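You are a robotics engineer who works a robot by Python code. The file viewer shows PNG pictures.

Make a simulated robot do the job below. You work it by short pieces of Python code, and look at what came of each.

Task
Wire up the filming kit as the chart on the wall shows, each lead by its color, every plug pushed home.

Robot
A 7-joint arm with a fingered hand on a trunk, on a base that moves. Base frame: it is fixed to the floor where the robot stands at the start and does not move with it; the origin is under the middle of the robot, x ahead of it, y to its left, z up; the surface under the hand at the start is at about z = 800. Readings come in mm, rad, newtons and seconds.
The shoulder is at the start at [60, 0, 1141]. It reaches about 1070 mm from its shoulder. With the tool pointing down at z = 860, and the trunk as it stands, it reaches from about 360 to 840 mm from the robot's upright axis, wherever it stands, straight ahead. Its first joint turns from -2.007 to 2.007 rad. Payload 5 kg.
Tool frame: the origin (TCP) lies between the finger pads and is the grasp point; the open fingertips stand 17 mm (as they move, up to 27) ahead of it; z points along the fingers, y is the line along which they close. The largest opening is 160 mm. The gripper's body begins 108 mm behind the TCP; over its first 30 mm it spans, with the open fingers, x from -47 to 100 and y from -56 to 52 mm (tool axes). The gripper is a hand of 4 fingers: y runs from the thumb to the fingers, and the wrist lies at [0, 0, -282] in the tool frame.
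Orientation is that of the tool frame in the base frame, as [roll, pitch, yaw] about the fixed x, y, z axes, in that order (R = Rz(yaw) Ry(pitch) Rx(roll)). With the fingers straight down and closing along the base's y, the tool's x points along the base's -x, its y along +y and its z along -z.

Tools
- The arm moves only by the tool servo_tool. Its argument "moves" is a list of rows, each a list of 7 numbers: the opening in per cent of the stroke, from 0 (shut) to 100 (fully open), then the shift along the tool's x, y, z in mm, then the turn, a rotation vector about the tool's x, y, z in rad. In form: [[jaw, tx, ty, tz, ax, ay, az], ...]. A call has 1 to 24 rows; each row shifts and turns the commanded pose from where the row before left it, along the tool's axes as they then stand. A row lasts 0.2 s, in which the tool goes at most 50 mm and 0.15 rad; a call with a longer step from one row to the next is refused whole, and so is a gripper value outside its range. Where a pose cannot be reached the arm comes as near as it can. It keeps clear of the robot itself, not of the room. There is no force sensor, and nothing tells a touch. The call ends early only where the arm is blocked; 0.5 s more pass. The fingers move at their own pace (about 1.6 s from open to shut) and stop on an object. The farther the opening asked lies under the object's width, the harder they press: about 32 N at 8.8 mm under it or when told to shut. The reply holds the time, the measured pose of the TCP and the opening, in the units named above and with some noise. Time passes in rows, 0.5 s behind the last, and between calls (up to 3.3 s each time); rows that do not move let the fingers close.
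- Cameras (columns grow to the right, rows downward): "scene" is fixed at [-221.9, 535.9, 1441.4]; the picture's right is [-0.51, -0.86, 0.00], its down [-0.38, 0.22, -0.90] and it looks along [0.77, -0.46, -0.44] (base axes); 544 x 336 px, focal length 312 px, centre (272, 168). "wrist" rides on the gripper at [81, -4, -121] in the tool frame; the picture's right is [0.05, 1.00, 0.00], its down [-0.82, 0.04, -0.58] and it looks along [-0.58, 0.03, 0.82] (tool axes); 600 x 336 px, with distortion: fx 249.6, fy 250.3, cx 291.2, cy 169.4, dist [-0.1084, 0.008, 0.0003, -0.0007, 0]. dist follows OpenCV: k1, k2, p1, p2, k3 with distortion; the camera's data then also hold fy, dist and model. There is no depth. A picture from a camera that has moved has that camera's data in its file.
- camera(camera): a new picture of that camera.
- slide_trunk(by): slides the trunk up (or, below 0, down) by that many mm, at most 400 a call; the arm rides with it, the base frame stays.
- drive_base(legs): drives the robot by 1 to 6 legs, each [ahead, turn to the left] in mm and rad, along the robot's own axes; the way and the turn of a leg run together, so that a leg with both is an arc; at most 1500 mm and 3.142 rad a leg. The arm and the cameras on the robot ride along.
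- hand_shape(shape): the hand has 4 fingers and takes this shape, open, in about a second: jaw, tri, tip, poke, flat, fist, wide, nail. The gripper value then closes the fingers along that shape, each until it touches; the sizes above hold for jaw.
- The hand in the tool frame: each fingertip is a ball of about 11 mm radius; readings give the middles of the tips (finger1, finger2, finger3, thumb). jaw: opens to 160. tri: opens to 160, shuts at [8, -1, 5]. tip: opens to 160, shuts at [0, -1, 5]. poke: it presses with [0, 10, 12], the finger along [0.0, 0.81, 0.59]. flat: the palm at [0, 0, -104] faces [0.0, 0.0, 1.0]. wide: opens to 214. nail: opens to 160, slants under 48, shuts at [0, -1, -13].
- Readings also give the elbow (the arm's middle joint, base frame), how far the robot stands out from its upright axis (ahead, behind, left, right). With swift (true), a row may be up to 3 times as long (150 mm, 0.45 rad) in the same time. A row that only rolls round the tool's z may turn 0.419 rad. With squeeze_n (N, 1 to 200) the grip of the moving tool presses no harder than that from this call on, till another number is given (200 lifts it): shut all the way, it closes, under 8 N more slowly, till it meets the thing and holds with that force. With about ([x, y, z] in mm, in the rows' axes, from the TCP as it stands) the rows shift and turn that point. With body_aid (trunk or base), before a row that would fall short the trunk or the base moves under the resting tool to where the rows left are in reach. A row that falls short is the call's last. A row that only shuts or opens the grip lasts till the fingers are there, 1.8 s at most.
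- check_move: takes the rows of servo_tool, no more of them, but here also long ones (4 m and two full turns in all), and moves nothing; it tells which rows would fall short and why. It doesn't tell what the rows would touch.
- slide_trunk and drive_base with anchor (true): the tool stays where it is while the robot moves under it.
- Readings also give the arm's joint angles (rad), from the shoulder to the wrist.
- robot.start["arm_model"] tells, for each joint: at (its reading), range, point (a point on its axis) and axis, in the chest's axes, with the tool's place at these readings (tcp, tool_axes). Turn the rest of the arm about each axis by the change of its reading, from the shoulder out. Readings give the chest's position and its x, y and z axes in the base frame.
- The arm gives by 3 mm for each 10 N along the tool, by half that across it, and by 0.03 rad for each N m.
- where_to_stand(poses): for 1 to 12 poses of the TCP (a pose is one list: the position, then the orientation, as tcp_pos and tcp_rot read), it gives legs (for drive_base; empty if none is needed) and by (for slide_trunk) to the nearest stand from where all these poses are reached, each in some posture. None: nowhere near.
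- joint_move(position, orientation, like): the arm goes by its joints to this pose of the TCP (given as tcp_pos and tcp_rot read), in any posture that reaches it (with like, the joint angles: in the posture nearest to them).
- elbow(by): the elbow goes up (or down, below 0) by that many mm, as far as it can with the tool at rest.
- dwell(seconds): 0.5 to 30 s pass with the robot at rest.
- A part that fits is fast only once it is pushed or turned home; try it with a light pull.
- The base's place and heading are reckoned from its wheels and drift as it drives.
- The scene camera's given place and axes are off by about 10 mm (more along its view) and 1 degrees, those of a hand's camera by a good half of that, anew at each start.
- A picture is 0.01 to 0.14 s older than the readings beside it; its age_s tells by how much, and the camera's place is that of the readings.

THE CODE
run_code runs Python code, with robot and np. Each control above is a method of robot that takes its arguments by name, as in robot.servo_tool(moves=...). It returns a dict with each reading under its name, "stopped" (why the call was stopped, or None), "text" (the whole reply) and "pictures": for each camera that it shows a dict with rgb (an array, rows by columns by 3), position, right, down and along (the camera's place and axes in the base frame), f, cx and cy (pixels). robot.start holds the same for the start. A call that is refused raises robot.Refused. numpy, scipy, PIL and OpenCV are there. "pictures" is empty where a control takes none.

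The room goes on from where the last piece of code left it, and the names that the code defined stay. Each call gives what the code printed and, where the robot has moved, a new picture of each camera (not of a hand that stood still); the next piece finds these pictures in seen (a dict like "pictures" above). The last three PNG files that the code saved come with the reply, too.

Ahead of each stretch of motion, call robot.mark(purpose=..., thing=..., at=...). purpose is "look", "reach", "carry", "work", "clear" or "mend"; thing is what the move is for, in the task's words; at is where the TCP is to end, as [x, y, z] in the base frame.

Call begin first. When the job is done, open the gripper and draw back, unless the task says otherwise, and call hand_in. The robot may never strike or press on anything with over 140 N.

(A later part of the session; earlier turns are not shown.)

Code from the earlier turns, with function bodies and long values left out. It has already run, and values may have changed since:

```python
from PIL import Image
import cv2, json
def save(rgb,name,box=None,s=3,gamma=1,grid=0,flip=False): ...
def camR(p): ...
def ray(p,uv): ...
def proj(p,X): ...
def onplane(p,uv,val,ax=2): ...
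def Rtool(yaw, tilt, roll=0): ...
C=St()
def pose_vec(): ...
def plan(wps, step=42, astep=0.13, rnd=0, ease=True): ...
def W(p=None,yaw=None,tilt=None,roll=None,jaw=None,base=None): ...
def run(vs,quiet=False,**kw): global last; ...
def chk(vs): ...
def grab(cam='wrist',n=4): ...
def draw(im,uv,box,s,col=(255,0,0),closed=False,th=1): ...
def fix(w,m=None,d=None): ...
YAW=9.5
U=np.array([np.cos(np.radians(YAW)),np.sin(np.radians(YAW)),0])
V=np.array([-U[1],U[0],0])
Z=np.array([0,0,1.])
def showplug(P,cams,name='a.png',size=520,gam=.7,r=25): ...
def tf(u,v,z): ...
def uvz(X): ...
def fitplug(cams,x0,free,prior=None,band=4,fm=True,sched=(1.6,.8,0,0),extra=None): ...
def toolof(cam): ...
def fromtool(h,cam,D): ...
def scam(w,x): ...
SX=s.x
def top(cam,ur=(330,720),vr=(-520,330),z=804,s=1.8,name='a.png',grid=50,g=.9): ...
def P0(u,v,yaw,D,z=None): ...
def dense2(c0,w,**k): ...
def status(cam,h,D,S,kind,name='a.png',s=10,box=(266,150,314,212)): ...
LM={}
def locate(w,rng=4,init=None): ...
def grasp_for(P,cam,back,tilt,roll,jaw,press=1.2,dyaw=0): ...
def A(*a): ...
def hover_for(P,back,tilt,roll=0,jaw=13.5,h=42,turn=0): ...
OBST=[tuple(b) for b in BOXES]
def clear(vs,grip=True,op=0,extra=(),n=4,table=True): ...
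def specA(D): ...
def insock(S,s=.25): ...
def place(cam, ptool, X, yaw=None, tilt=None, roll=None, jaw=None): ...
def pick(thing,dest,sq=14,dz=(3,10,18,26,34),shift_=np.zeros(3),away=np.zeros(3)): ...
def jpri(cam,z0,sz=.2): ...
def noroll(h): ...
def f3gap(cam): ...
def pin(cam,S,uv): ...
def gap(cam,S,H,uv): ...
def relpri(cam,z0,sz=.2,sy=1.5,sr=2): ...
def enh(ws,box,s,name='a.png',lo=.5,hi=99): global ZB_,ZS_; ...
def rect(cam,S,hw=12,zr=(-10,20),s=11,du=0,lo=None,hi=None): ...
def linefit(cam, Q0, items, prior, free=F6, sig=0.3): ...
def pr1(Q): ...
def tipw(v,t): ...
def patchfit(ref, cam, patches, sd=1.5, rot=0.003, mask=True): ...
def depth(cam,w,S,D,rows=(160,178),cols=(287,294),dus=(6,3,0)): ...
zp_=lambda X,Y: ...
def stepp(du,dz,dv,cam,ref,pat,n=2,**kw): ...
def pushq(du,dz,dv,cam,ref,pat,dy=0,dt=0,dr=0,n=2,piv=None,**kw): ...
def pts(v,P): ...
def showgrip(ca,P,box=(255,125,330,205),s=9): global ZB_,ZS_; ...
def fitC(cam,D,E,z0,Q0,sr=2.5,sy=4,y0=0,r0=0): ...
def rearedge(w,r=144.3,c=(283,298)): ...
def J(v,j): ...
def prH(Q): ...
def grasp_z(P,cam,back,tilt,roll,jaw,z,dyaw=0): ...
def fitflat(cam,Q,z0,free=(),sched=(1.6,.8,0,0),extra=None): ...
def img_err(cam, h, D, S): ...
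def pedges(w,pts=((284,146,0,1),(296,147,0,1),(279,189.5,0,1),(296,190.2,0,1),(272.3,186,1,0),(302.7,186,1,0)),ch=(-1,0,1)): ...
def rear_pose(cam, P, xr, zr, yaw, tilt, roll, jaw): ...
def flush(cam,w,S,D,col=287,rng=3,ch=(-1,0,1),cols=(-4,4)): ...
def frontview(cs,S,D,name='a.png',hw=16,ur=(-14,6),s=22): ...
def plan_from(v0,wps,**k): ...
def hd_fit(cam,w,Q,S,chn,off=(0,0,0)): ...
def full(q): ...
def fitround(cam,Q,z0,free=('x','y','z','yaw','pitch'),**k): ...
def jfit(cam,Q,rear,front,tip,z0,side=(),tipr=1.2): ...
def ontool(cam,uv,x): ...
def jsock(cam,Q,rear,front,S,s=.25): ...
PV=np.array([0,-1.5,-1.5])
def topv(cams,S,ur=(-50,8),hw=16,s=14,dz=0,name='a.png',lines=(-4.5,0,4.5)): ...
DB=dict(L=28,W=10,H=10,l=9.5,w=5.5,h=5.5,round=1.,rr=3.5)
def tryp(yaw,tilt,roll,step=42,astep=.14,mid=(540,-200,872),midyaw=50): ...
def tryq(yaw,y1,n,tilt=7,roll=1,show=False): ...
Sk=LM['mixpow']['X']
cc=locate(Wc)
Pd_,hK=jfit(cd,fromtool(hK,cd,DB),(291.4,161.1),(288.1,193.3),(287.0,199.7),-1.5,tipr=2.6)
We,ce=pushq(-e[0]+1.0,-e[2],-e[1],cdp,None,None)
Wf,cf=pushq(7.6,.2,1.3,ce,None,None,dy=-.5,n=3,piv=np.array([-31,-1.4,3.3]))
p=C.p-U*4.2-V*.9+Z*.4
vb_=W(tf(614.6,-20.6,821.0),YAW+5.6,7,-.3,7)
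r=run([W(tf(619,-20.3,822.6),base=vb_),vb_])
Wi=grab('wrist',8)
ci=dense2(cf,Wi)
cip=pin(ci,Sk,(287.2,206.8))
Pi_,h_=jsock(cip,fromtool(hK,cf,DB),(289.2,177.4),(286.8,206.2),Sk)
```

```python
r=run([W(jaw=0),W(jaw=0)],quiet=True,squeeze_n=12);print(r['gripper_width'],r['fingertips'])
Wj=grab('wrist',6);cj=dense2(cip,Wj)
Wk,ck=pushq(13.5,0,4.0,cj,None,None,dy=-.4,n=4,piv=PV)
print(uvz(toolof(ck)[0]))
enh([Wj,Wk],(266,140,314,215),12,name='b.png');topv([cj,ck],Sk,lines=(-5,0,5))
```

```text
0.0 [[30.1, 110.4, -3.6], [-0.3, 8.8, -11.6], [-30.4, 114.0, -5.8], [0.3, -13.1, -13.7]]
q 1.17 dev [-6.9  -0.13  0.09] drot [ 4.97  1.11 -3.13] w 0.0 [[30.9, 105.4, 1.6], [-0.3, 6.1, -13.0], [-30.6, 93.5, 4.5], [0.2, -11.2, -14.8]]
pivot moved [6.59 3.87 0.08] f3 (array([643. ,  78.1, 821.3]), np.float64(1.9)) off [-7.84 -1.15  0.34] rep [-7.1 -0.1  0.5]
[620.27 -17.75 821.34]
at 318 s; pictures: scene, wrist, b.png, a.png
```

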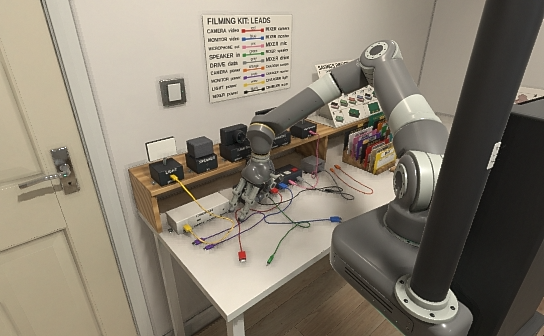

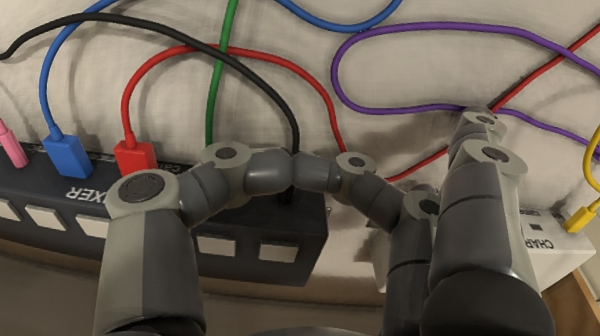

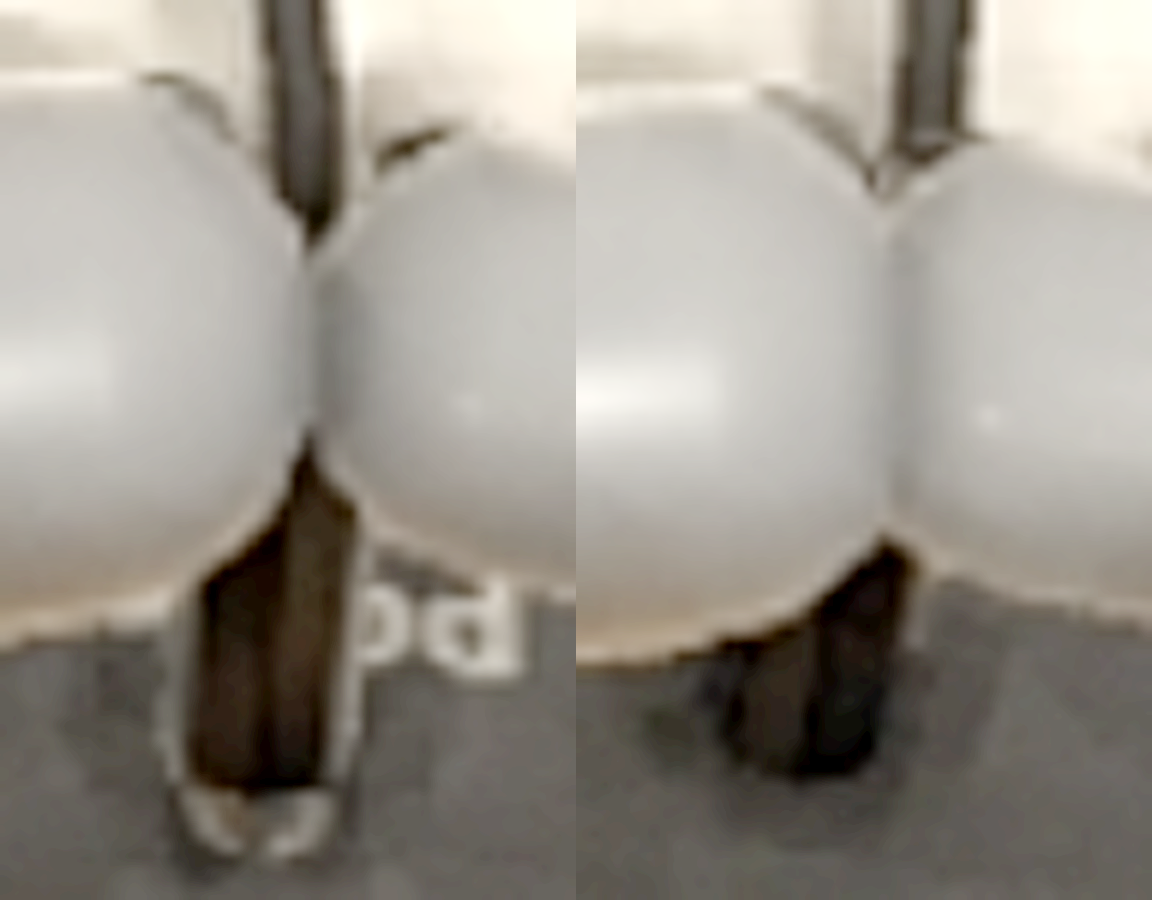

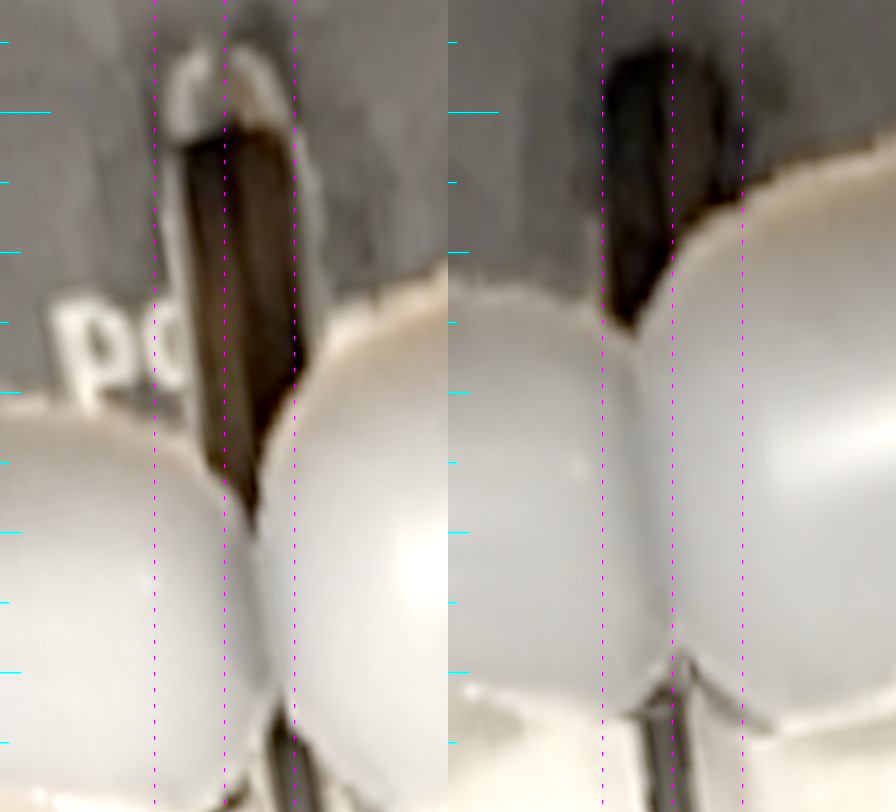

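```python
Wl,cl=pushq(.6,3.2,0,ck,None,None,n=2,piv=PV)
print(uvz(toolof(cl)[0]))
enh([Wk,Wl],(266,140,314,215),12,name='b.png');topv([ck,cl],Sk,lines=(-5,0,5))
```

```text
q 0.52 dev [-0.15  0.07 -0.48] drot [-1.65  1.81  0.27] w 0.0 [[29.4, 106.0, 0.1], [-0.3, 6.1, -13.0], [-30.6, 93.5, 4.5], [0.2, -11.2, -14.8]]
pivot moved [0.45 0.07 2.72] f3 (array([643.4,  78.1, 823.8]), np.float64(1.5)) off [-7.99 -1.08 -0.14] rep [-8.3  0.8  0.7]
[620.72 -17.68 824.06]
at 318 s; pictures: scene, wrist, b.png, a.png
```

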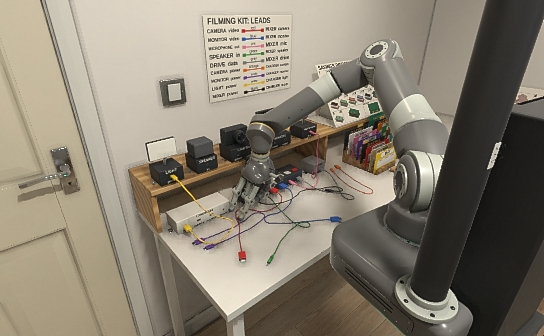

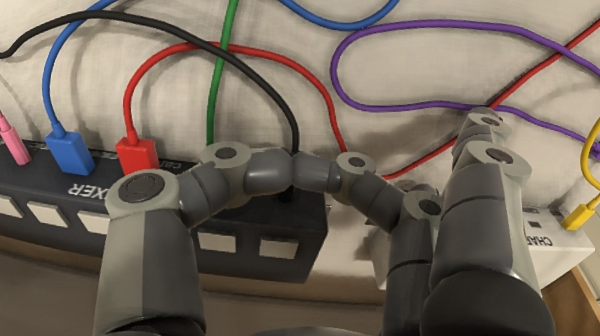

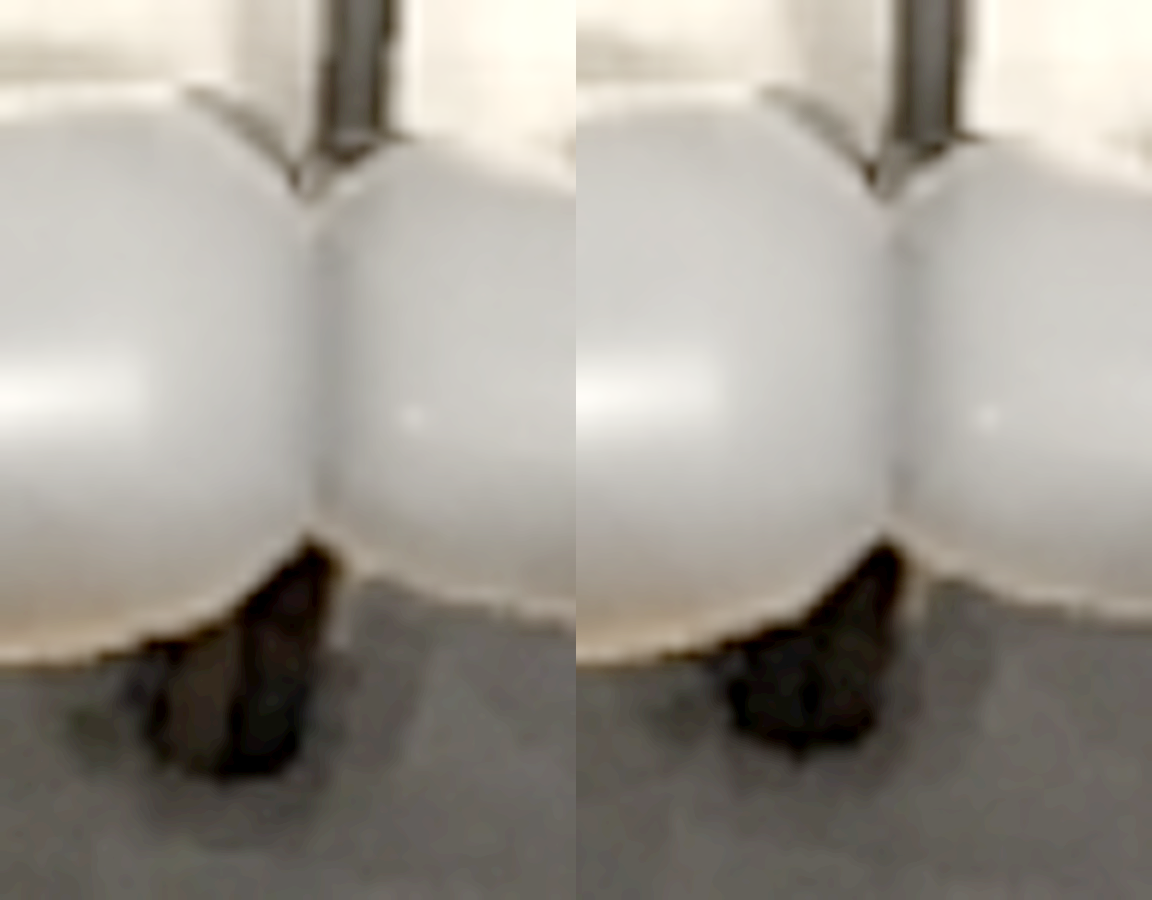

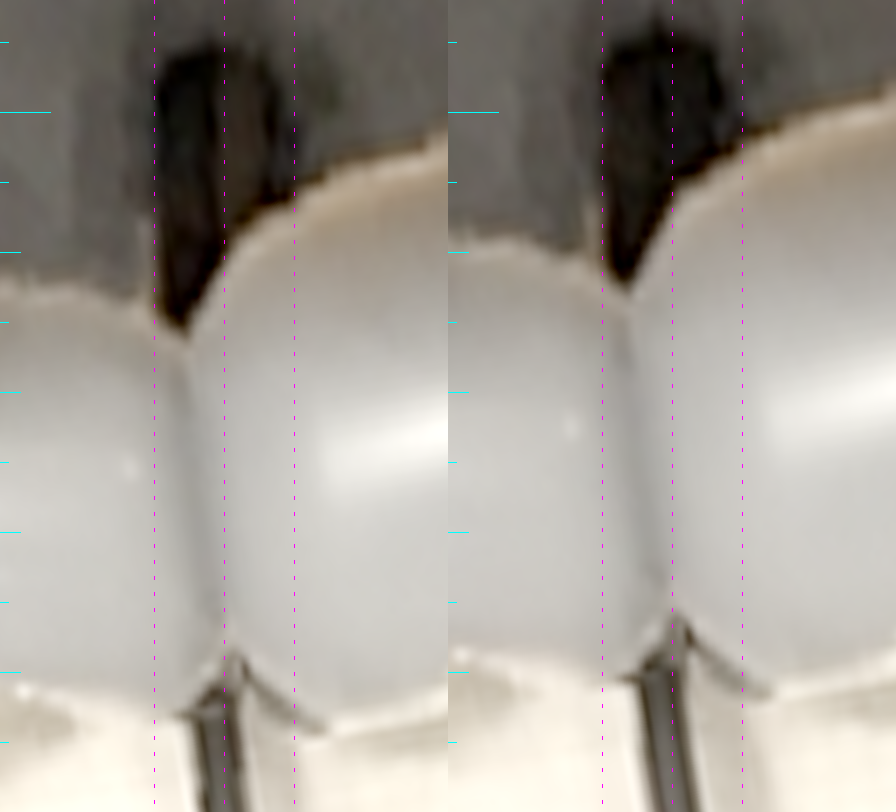

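```python
p=C.p.copy()
r=run([W(p+U*.8+Z*.8)],quiet=True)
robot.mark(purpose='clear',thing='black lead barrel plug',at=list(np.round(p-U*35+Z*28)))
r=run([W(p-U*9+Z*.8-V*.8),W(p-U*10+Z*1.2-V*.8,jaw=9)],squeeze_n=200)
Wn=grab('wrist',8);cn=dense2(cl,Wn);print(cn['q'],cn['dev'],uvz(toolof(cn)[0]))
enh([Wn],(266,140,314,215),12,name='b.png');topv([cn],Sk,lines=(-5,0,5))
top(scam(grab('scene',8),SX),ur=(280,720),vr=(-600,330),s=1.6,name='t.png');
```

```text
t 319.5 tcp [614.3, 85.3, 826.4] err [1.2  0.34 1.  ] roterr(mrad) [-5.  2. -2.] w 9.4 stop None
0.674795389175415 [7.12 0.62 0.85] [617.85 -17.87 826.11]
at 320 s; pictures: scene, wrist, b.png, a.png, t.png
```

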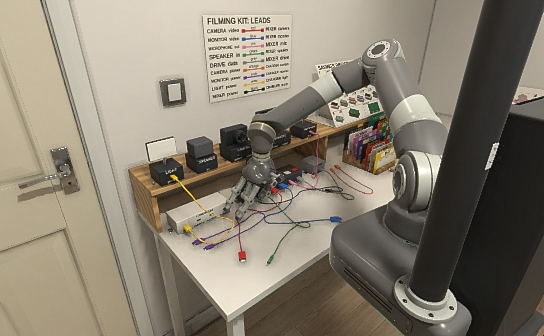

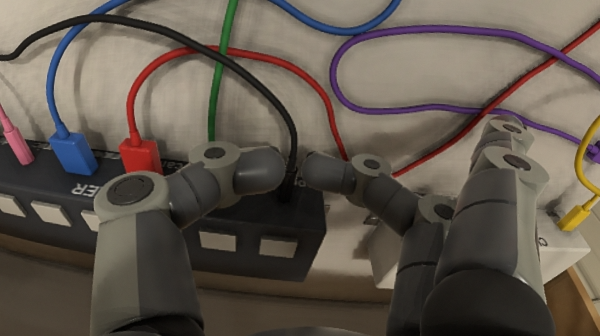

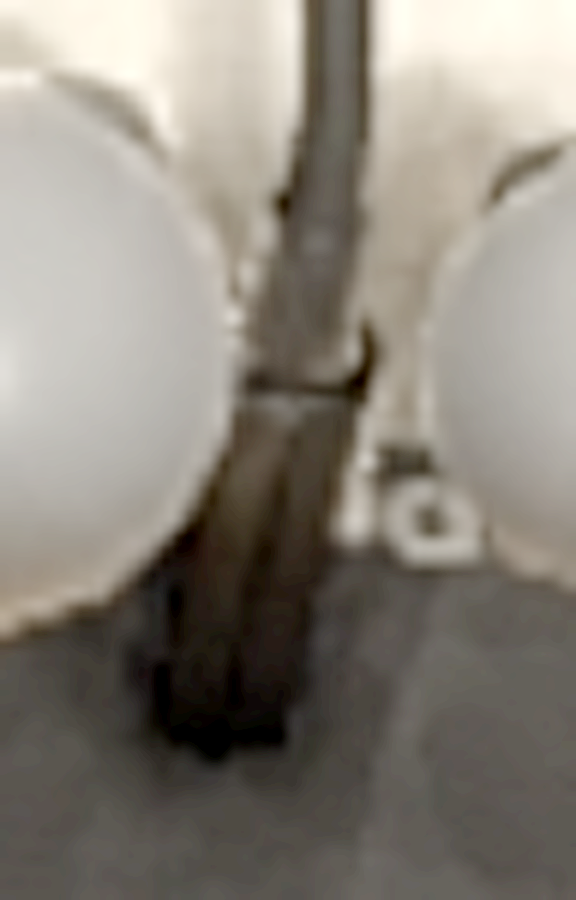

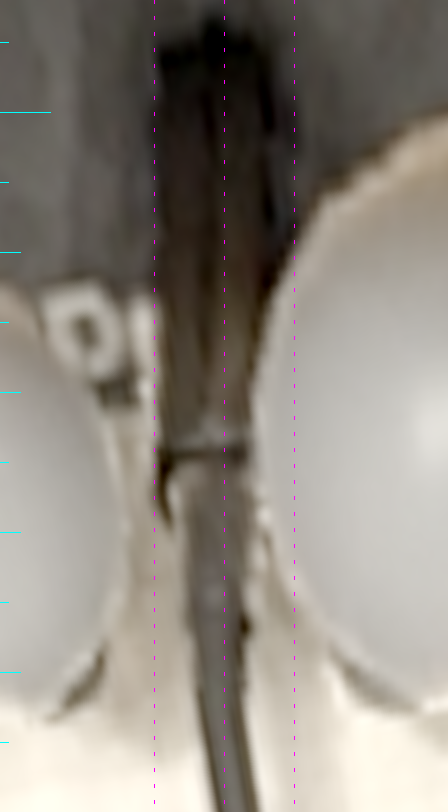

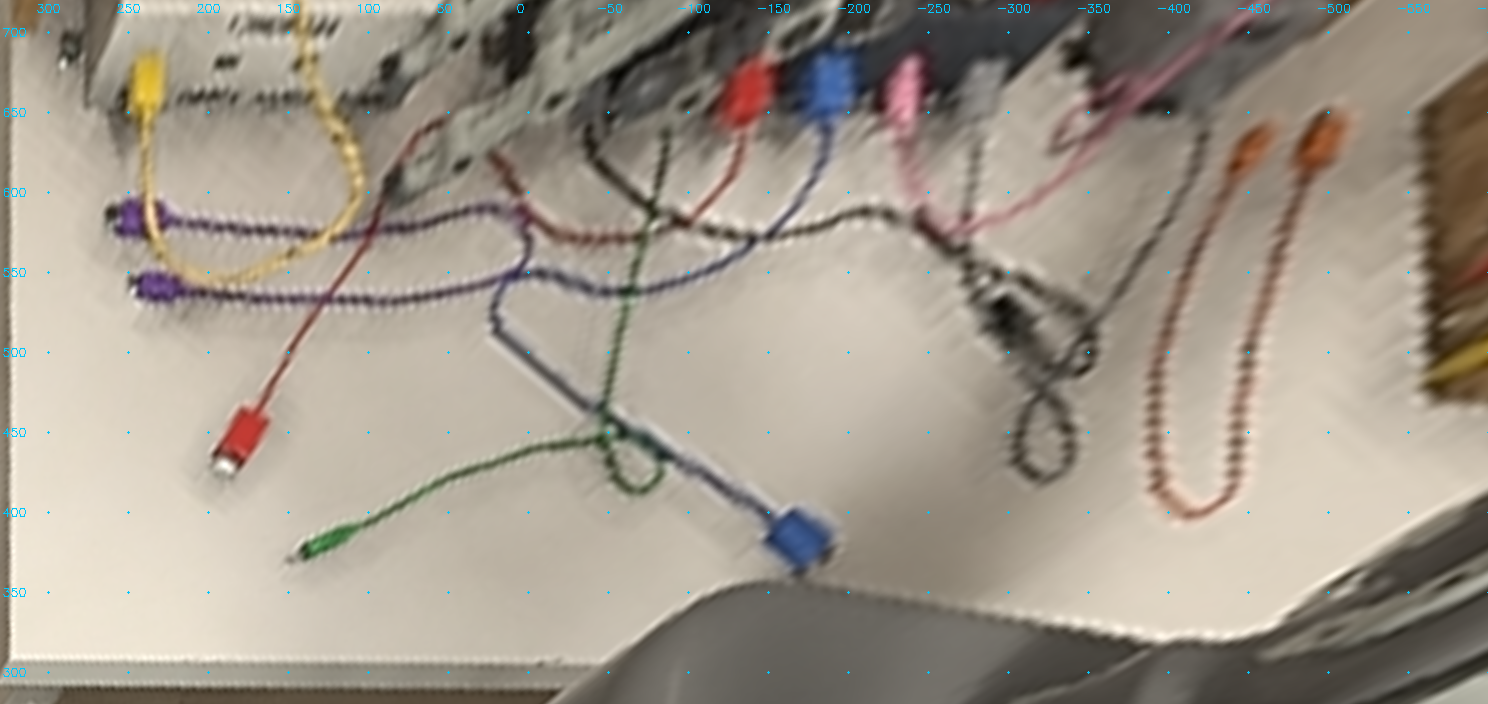

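```python
OBST.append((618,656,-23.5,-13.5,819,828.8))
sc_=scam(grab('scene',16),SX)
top(sc_,ur=(400,680),vr=(-520,-180),s=3.5,name='t.png',grid=20)
Image.fromarray(save(sc_['rgb'],None,(295,160,375,215),14,.9)).save('a.png')
```

```text
at 320 s; pictures: t.png, a.png
```

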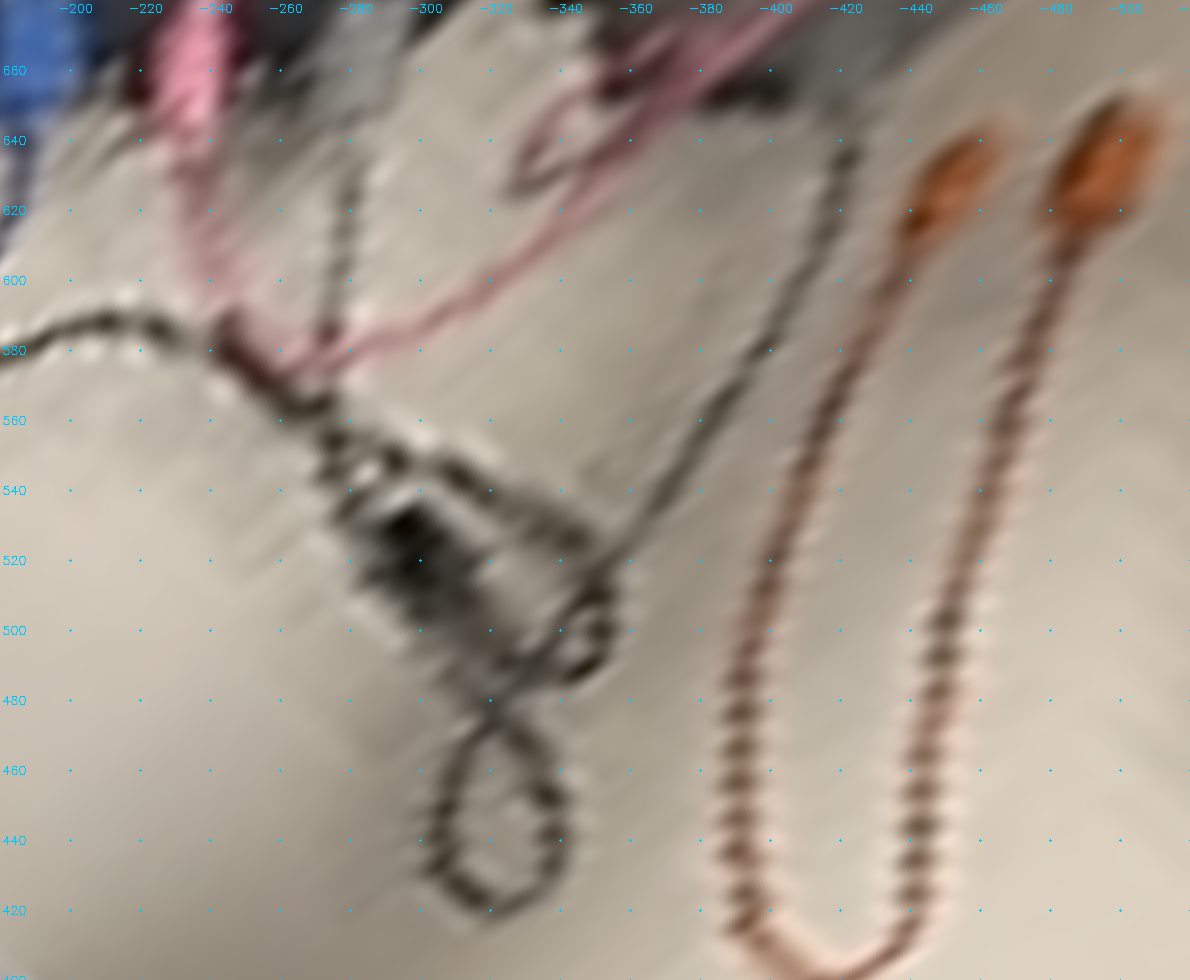

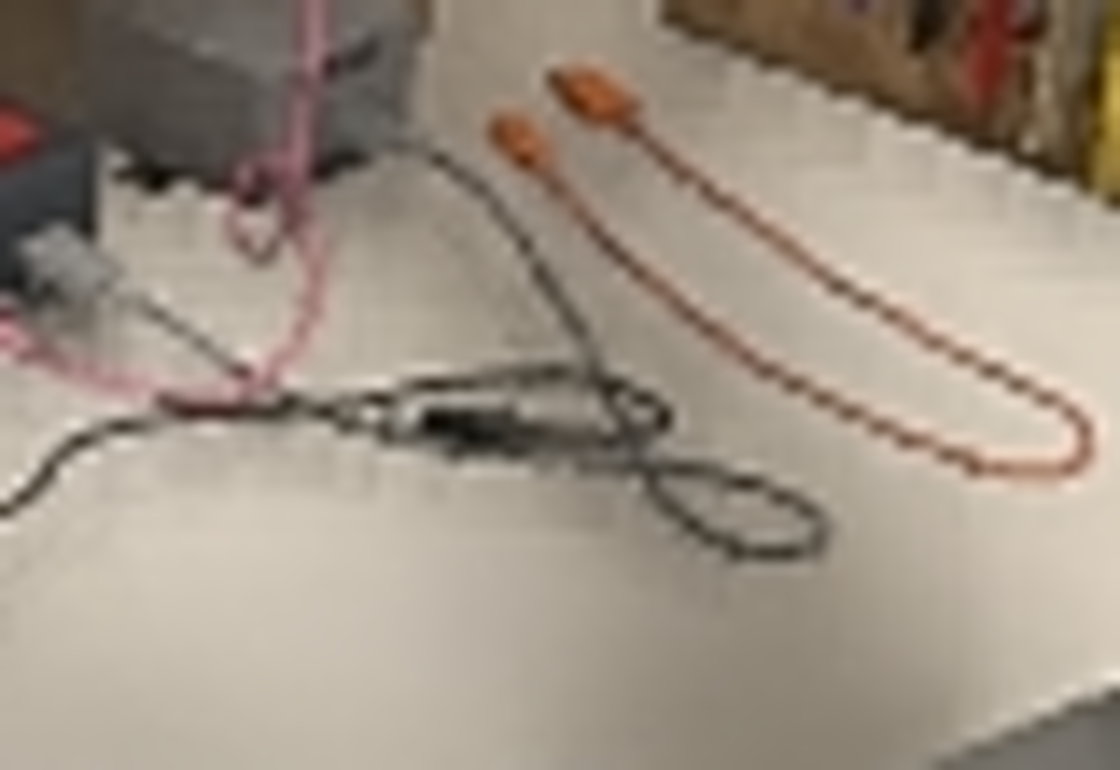

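```python
Pk2=full(P0(533,-291,40,DB))
hv=hover_for(Pk2,4,7,1,10,42);print(uvz(hv[:3]),hv[3:])
path=plan([W(C.p-U*22+Z*28,YAW+7,7,1,10),W(tf(540,-170,868),32,7,1,10),hv],rnd=35,astep=.14)
r=chk(path);clear(path,grip=False,op=4);assert 'every row' in r['text']
robot.mark(purpose='reach',thing='black lead second barrel plug',at=list(np.round(hv[:3]-Z*42)))
r=run(path);print(r['joint angles'])
Wm=grab('wrist',8);cm=locate(Wm);print(cm['n'])
top(cm,ur=(440,600),vr=(-380,-220),s=5,name='b.png',grid=20)
Image.fromarray(save(Wm['rgb'],None,(230,50,360,180),7,.7)).save('a.png')
```

```text
[ 514.07 -304.62  844.2 ] [49.5  7.   1.  10. ]
every row is in reach
fingertips at the last pose, as now bent (base frame): [[449.0, -163.0, 851.0], [545.0, -207.0, 858.0], [486.0, -117.0, 860.0], [569.0, -228.0, 859.0]]
clearance: [(19.5, 'th', 'box17', 'row', 0.0), (20.6, 'f2', 'box17', 'row', 0.0), (21.6, 'thk1', 'box16', 'row', 0.0), (23.1, 'th', 'box16', 'row', 0.0)]
t 321.8 tcp [556.2, -214.9, 844.9] err [-1.1  0.7  0.7] roterr(mrad) [ 4. -2. -1.] w 15.3 stop None
[1.276, 1.086, 1.115, 1.836, -1.361, 1.115, -2.454]
7
at 322 s; pictures: scene, wrist, b.png, a.png
```

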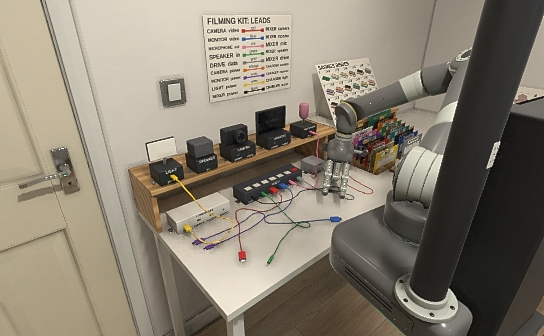

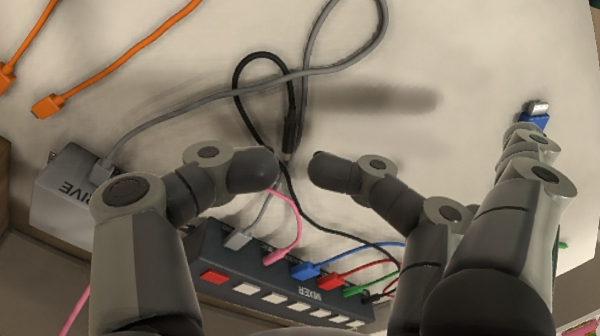

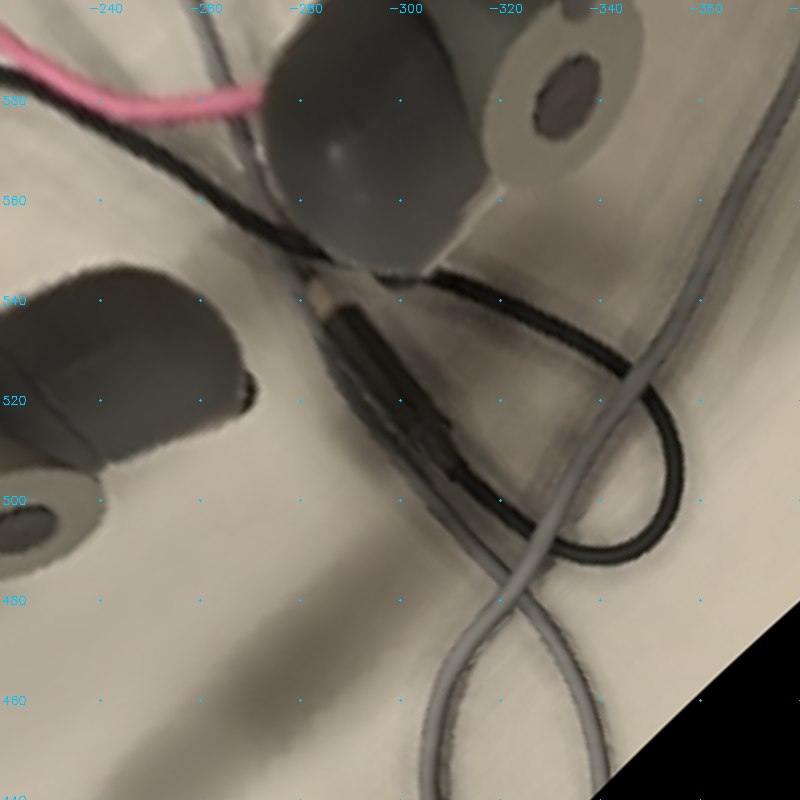

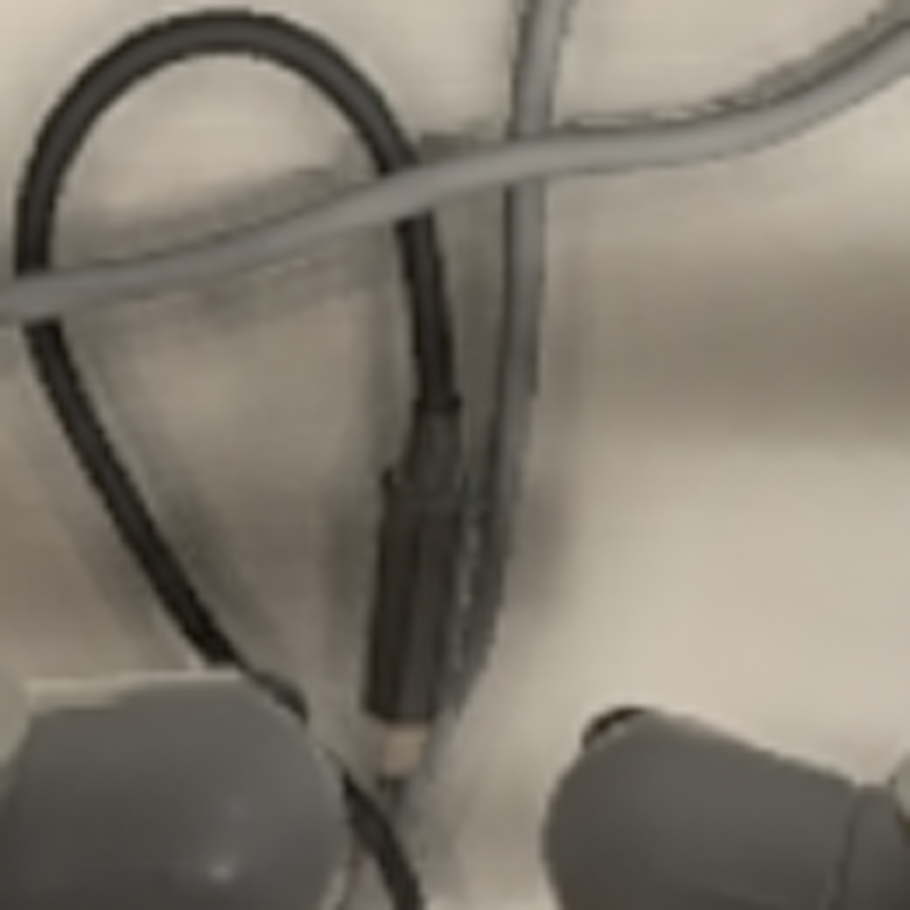

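```python
Q=full(P0(536.5,-289,36,DB))
Pk2=fitplug([cm],Q,['x','y','yaw'],sched=(.8,0,0),band=2.5);print(uvz(Pk2['pos']),Pk2['yaw']-YAW,Pk2['rms'])
showplug(Pk2,[cm],r=32,size=700,gam=.5)
def inplug(P,cam,uv,z):
    X=onplane(cam,np.array(uv,float),z);rear=P['pos']-P['R'][:,0]*P['L'];return np.round(P['R'].T@(X-rear),1)
for X,Y in((527,250),(520,400),(505,480),(493,560),(475,650),(440,730)): print('grey',inplug(Pk2,cm,(X/7+229.5,Y/7+49.5),802.5))
for X,Y in((40,340),(75,430),(130,530),(200,630),(380,840)): print('black',inplug(Pk2,cm,(X/7+229.5,Y/7+49.5),803))
for X,Y in((420,185),(250,250)): print('greyC',inplug(Pk2,cm,(X/7+229.5,Y/7+49.5),807))
```

```text
[ 533.99 -289.54  805.2 ] 37.676469754875924 0.5044882924652503
grey [-24.4   6.6  -2.7]
grey [-8.7  8.  -2.7]
grey [ 0.5  7.7 -2.7]
grey [10.2  7.7 -2.7]
grey [22.1  7.2 -2.7]
grey [33.8  4.5 -2.7]
black [-10.9 -39.3  -2.2]
black [ -1.3 -36.1  -2.2]
black [ 10.  -30.7  -2.2]
black [ 22.1 -23.1  -2.2]
black [51.  -0.9 -2.2]
greyC [-31.3  -4.2   1.8]
greyC [-23.7 -19.    1.8]
at 322 s; pictures: a.png
```

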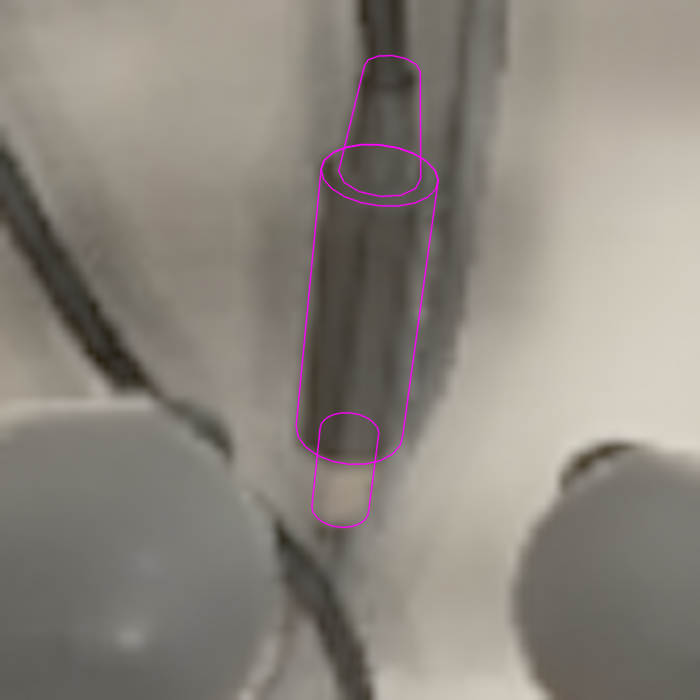

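```python
wg=grasp_for(Pk2,cm,3.8,7,1.5,10,press=.3);Ry=Pk2['R'][:,1]
# grasp_for puts the plug at tool y=-1.7; shift so that the TCP is 'yy' beside the plug axis
def side(yy,z): return W(np.r_[(wg[:3]+Ry*(yy-1.7))[:2],z],base=wg)
vs=[side(-4.2,832),side(-4.2,816),side(-4.4,808.3),side(-8,805.6),side(-8.5,802.2)]
robot.mark(purpose='reach',thing='black lead second barrel plug',at=list(np.round(vs[-1][:3])))
r=run(vs);print(r['fingertips'])
Wa=grab('wrist',8);ca=dense2(cm,Wa);print(ca['q'],ca['dev'])
Image.fromarray(save(Wa['rgb'],None,(240,100,350,220),7.5,.55)).save('a.png')
```

```text
t 323.2 tcp [566.4, -219.6, 802.5] err [0.31 0.84 0.3 ] roterr(mrad) [1. 1. 4.] w 15.3 stop None
[[29.8, 124.2, -14.5], [0.1, 17.9, -12.0], [-29.9, 125.4, -15.5], [0.5, -19.8, -13.0]]
1.2277774810791016 [ 1.56  0.81 -2.07]
at 323 s; pictures: scene, wrist, a.png
```

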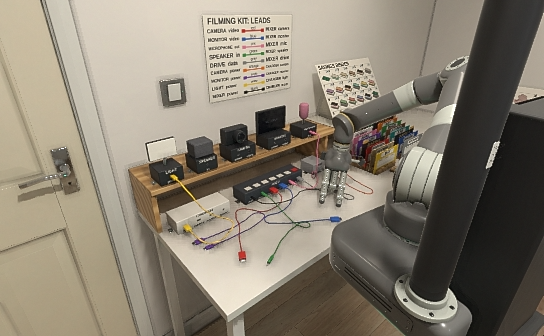

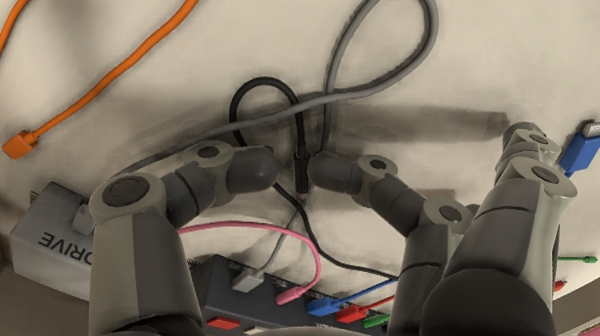

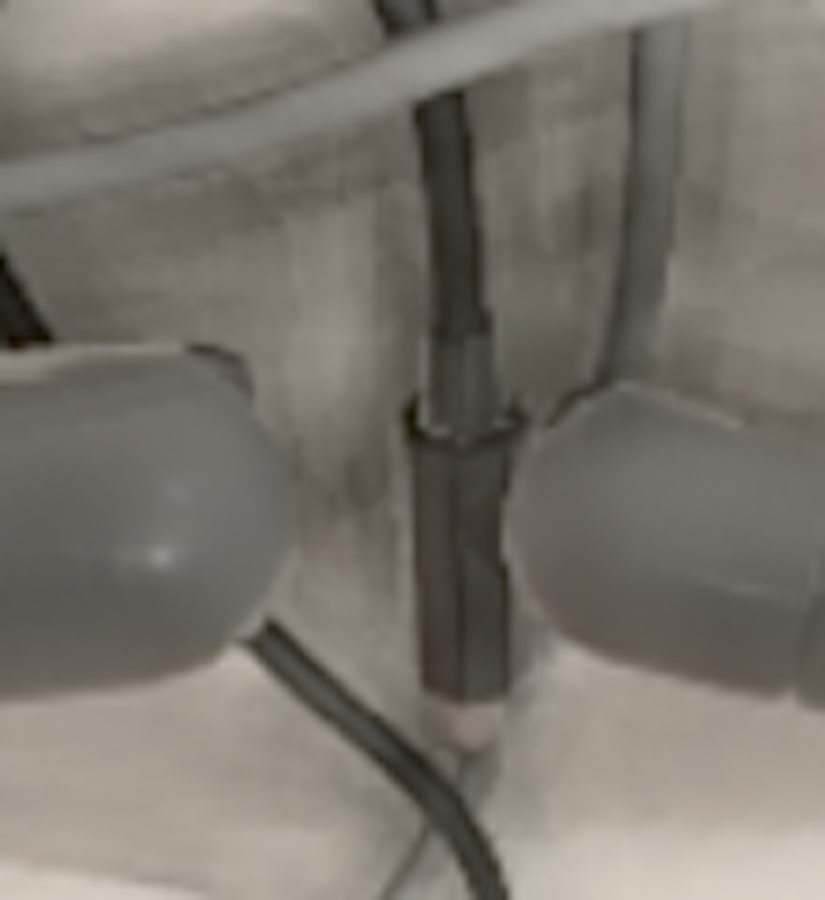

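```python
Sk2=LM['chgmix']['X']
Rt=Rtool(*pose_vec()[3:6]);sh=Rt@np.array([1.0,0,0]);sh[2]=-.5
v0=W(C.p+sh,jaw=0)
lift=[W(v0[:3]+Z*z+V*e+U*d,yaw=v0[3]-y,base=v0) for z,e,d,y in((3,0,0,0),(10,2,0,0),(19,8,2,0),(28,20,4,1),(34,38,6,2))]
r=run([v0,v0],quiet=True,squeeze_n=15);print(r['gripper_width'],r['fingertips'],r['tcp_pos'][2])
Wb0=grab('wrist',4)
robot.mark(purpose='carry',thing='black lead barrel plug to CHARGER mixer',at=list(np.round(Sk2-U*30)))
r=run(lift);print(r['fingertips'])
Wb=grab('wrist',8);cb=fix(Wb)
enh([Wb0,Wb],(262,130,320,210),11,name='a.png')
```

```text
1.9 [[29.8, 124.2, -14.5], [0.2, 11.9, -10.6], [-29.9, 125.4, -15.5], [-0.3, -14.9, -12.8]] 803.0
t 325.8 tcp [565.7, -182.4, 837.0] err [0.64 0.29 1.3 ] roterr(mrad) [0. 3. 3.] w 1.3 stop None
[[30.0, 97.9, 2.7], [0.6, 11.7, -10.8], [-29.5, 97.8, 3.2], [-0.3, -14.9, -12.8]]
at 326 s; pictures: scene, wrist, a.png
```

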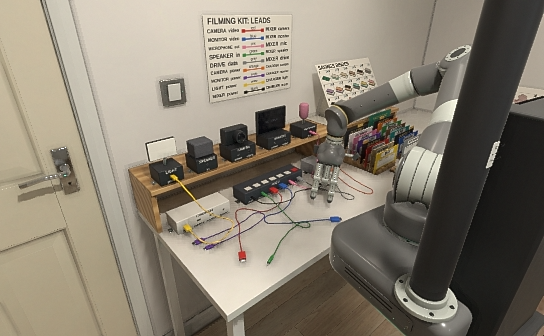

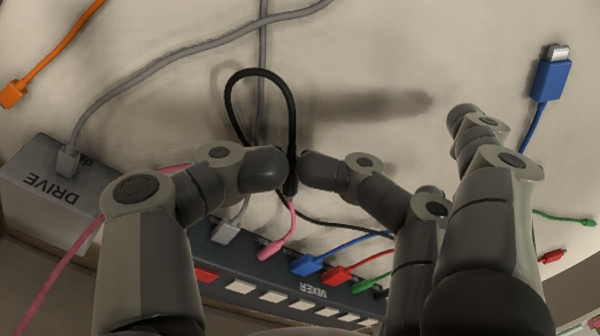

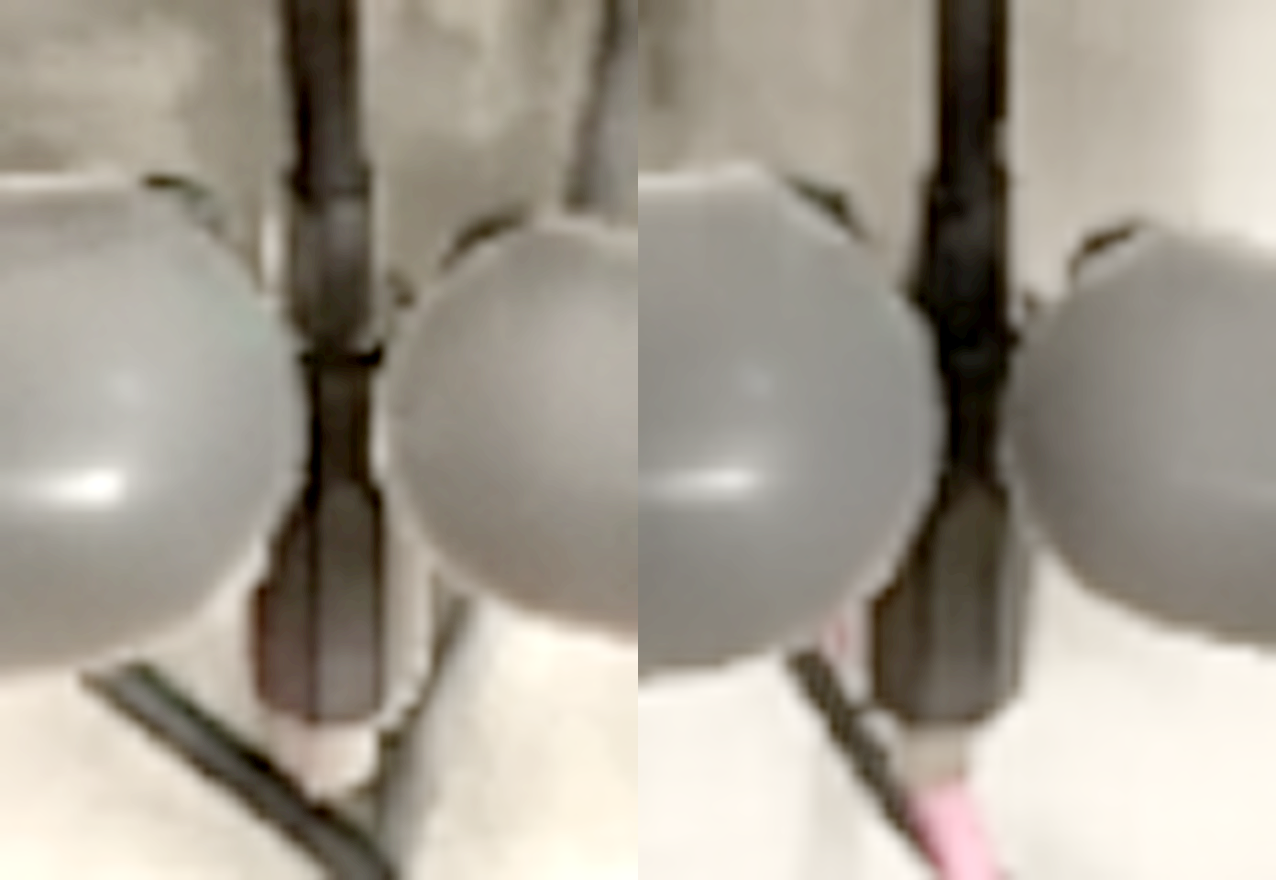

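```python
def colmap(cam,rgb):
    im=np.asarray(cam['rgb'],float)+8;c=im/im.sum(2,keepdims=True);t=np.array(rgb,float);t/=t.sum()
    return np.linalg.norm(c-t,axis=2)
sc_=scam(grab('scene',16),SX)
Image.fromarray(save(sc_['rgb'],None,(140,150,250,260),9,.9)).save('a.png')
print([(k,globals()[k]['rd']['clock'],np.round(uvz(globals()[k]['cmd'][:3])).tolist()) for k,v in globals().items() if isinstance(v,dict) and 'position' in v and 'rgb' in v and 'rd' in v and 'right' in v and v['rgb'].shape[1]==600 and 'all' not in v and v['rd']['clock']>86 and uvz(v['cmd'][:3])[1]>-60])
Image.fromarray(save(cn['rgb'],None,(450,60,600,280),4,.7)).save('b.png')
```

```text
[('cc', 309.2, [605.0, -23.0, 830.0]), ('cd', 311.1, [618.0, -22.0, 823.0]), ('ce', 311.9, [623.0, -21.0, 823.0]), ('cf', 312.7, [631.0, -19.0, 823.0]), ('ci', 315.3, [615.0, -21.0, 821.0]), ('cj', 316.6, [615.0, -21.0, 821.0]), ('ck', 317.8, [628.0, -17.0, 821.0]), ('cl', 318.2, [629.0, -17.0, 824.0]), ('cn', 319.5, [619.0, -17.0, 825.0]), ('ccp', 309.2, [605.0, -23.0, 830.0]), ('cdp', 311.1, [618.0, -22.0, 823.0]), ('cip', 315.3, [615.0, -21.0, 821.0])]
at 326 s; pictures: a.png, b.png
```

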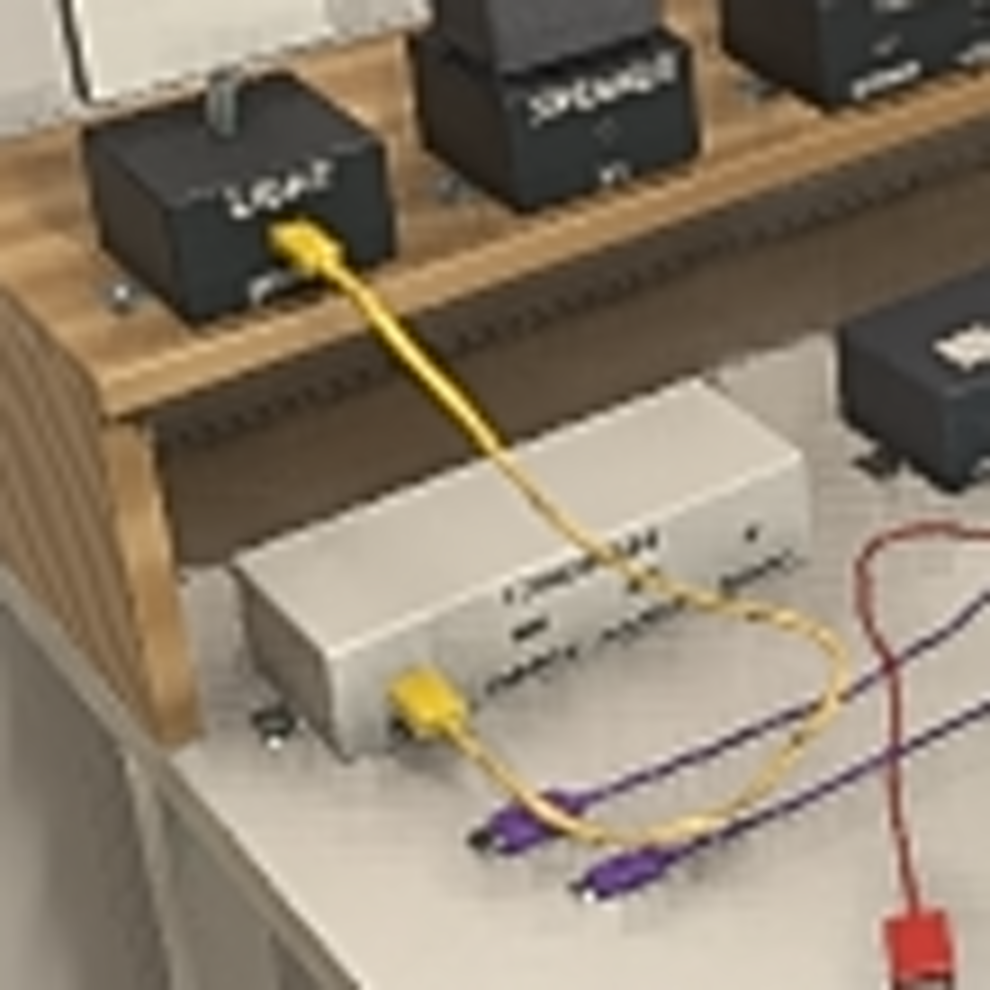

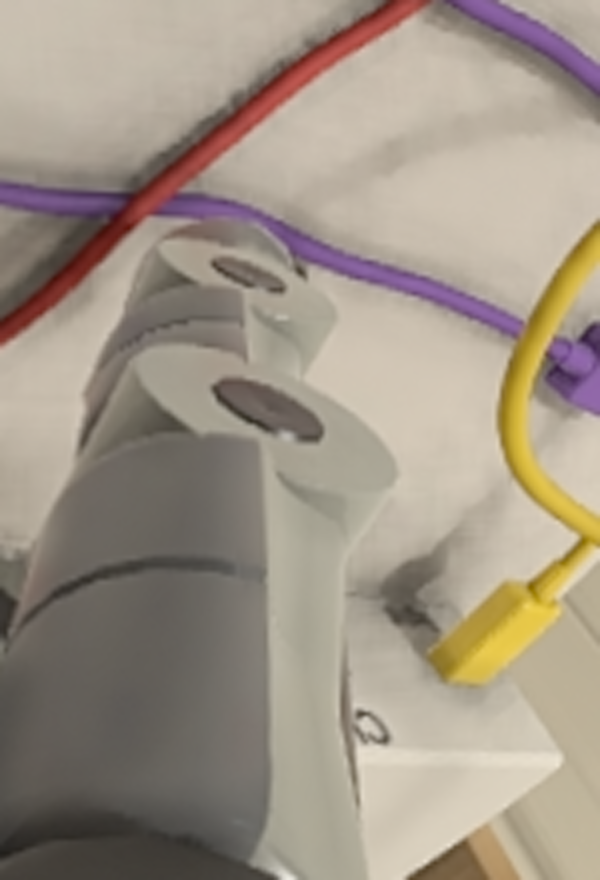

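```python
YP=[(560,815),(650,842),(730,815),(800,745),(842,670),(800,622),(720,603),(640,572),(560,520),(480,430),(400,340)]
box=(450,60,600,280);im=save(cc['rgb'],None,box,4.5,.7)
for i,(X,Y) in enumerate(YP):
    uv=np.array([X/9+139.5,Y/9+149.5]);d=ray(sc_,uv)
    zs=np.arange(800,1000,10.);Xs=np.array([sc_['position']+d*(z-sc_['position'][2])/d[2] for z in zs])
    print(i,[np.round(uvz(Xs[j])).tolist() for j in(2,6,10,14)])
    c=(Xs-cc['position'])@camR(cc);ok=(c[:,2]>10)&(np.hypot(c[:,0],c[:,1])<1.9*c[:,2])
    if ok.sum()>1:
        q=proj(cc,Xs[ok]);draw(im,q,box,4.5,(0,255,255))
        for z,p_ in zip(zs[ok],q):
            if z%20==0: cv2.putText(im,'%d:%d'%(i,z-800),(int((p_[0]-450)*4.5),int((p_[1]-60)*4.5)),0,.4,(255,0,0),1)
Image.fromarray(im).save('a.png')
```

```text
0 [[563.0, 242.0, 820.0], [519.0, 263.0, 860.0], [475.0, 285.0, 900.0], [431.0, 306.0, 940.0]]
1 [[532.0, 226.0, 820.0], [490.0, 249.0, 860.0], [448.0, 271.0, 900.0], [405.0, 293.0, 940.0]]
2 [[526.0, 199.0, 820.0], [485.0, 223.0, 860.0], [443.0, 247.0, 900.0], [401.0, 271.0, 940.0]]
3 [[542.0, 160.0, 820.0], [499.0, 187.0, 860.0], [456.0, 213.0, 900.0], [413.0, 240.0, 940.0]]
4 [[567.0, 125.0, 820.0], [523.0, 154.0, 860.0], [478.0, 182.0, 900.0], [434.0, 211.0, 940.0]]
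5 [[601.0, 120.0, 820.0], [555.0, 149.0, 860.0], [508.0, 178.0, 900.0], [461.0, 207.0, 940.0]]
6 [[630.0, 136.0, 820.0], [582.0, 164.0, 860.0], [533.0, 192.0, 900.0], [485.0, 220.0, 940.0]]
7 [[667.0, 148.0, 820.0], [616.0, 176.0, 860.0], [565.0, 203.0, 900.0], [514.0, 230.0, 940.0]]
8 [[717.0, 154.0, 820.0], [663.0, 181.0, 860.0], [609.0, 208.0, 900.0], [555.0, 235.0, 940.0]]
9 [[795.0, 146.0, 820.0], [736.0, 173.0, 860.0], [677.0, 201.0, 900.0], [618.0, 228.0, 940.0]]
10 [[882.0, 137.0, 820.0], [818.0, 165.0, 860.0], [753.0, 193.0, 900.0], [688.0, 221.0, 940.0]]
at 326 s; pictures: a.png
```

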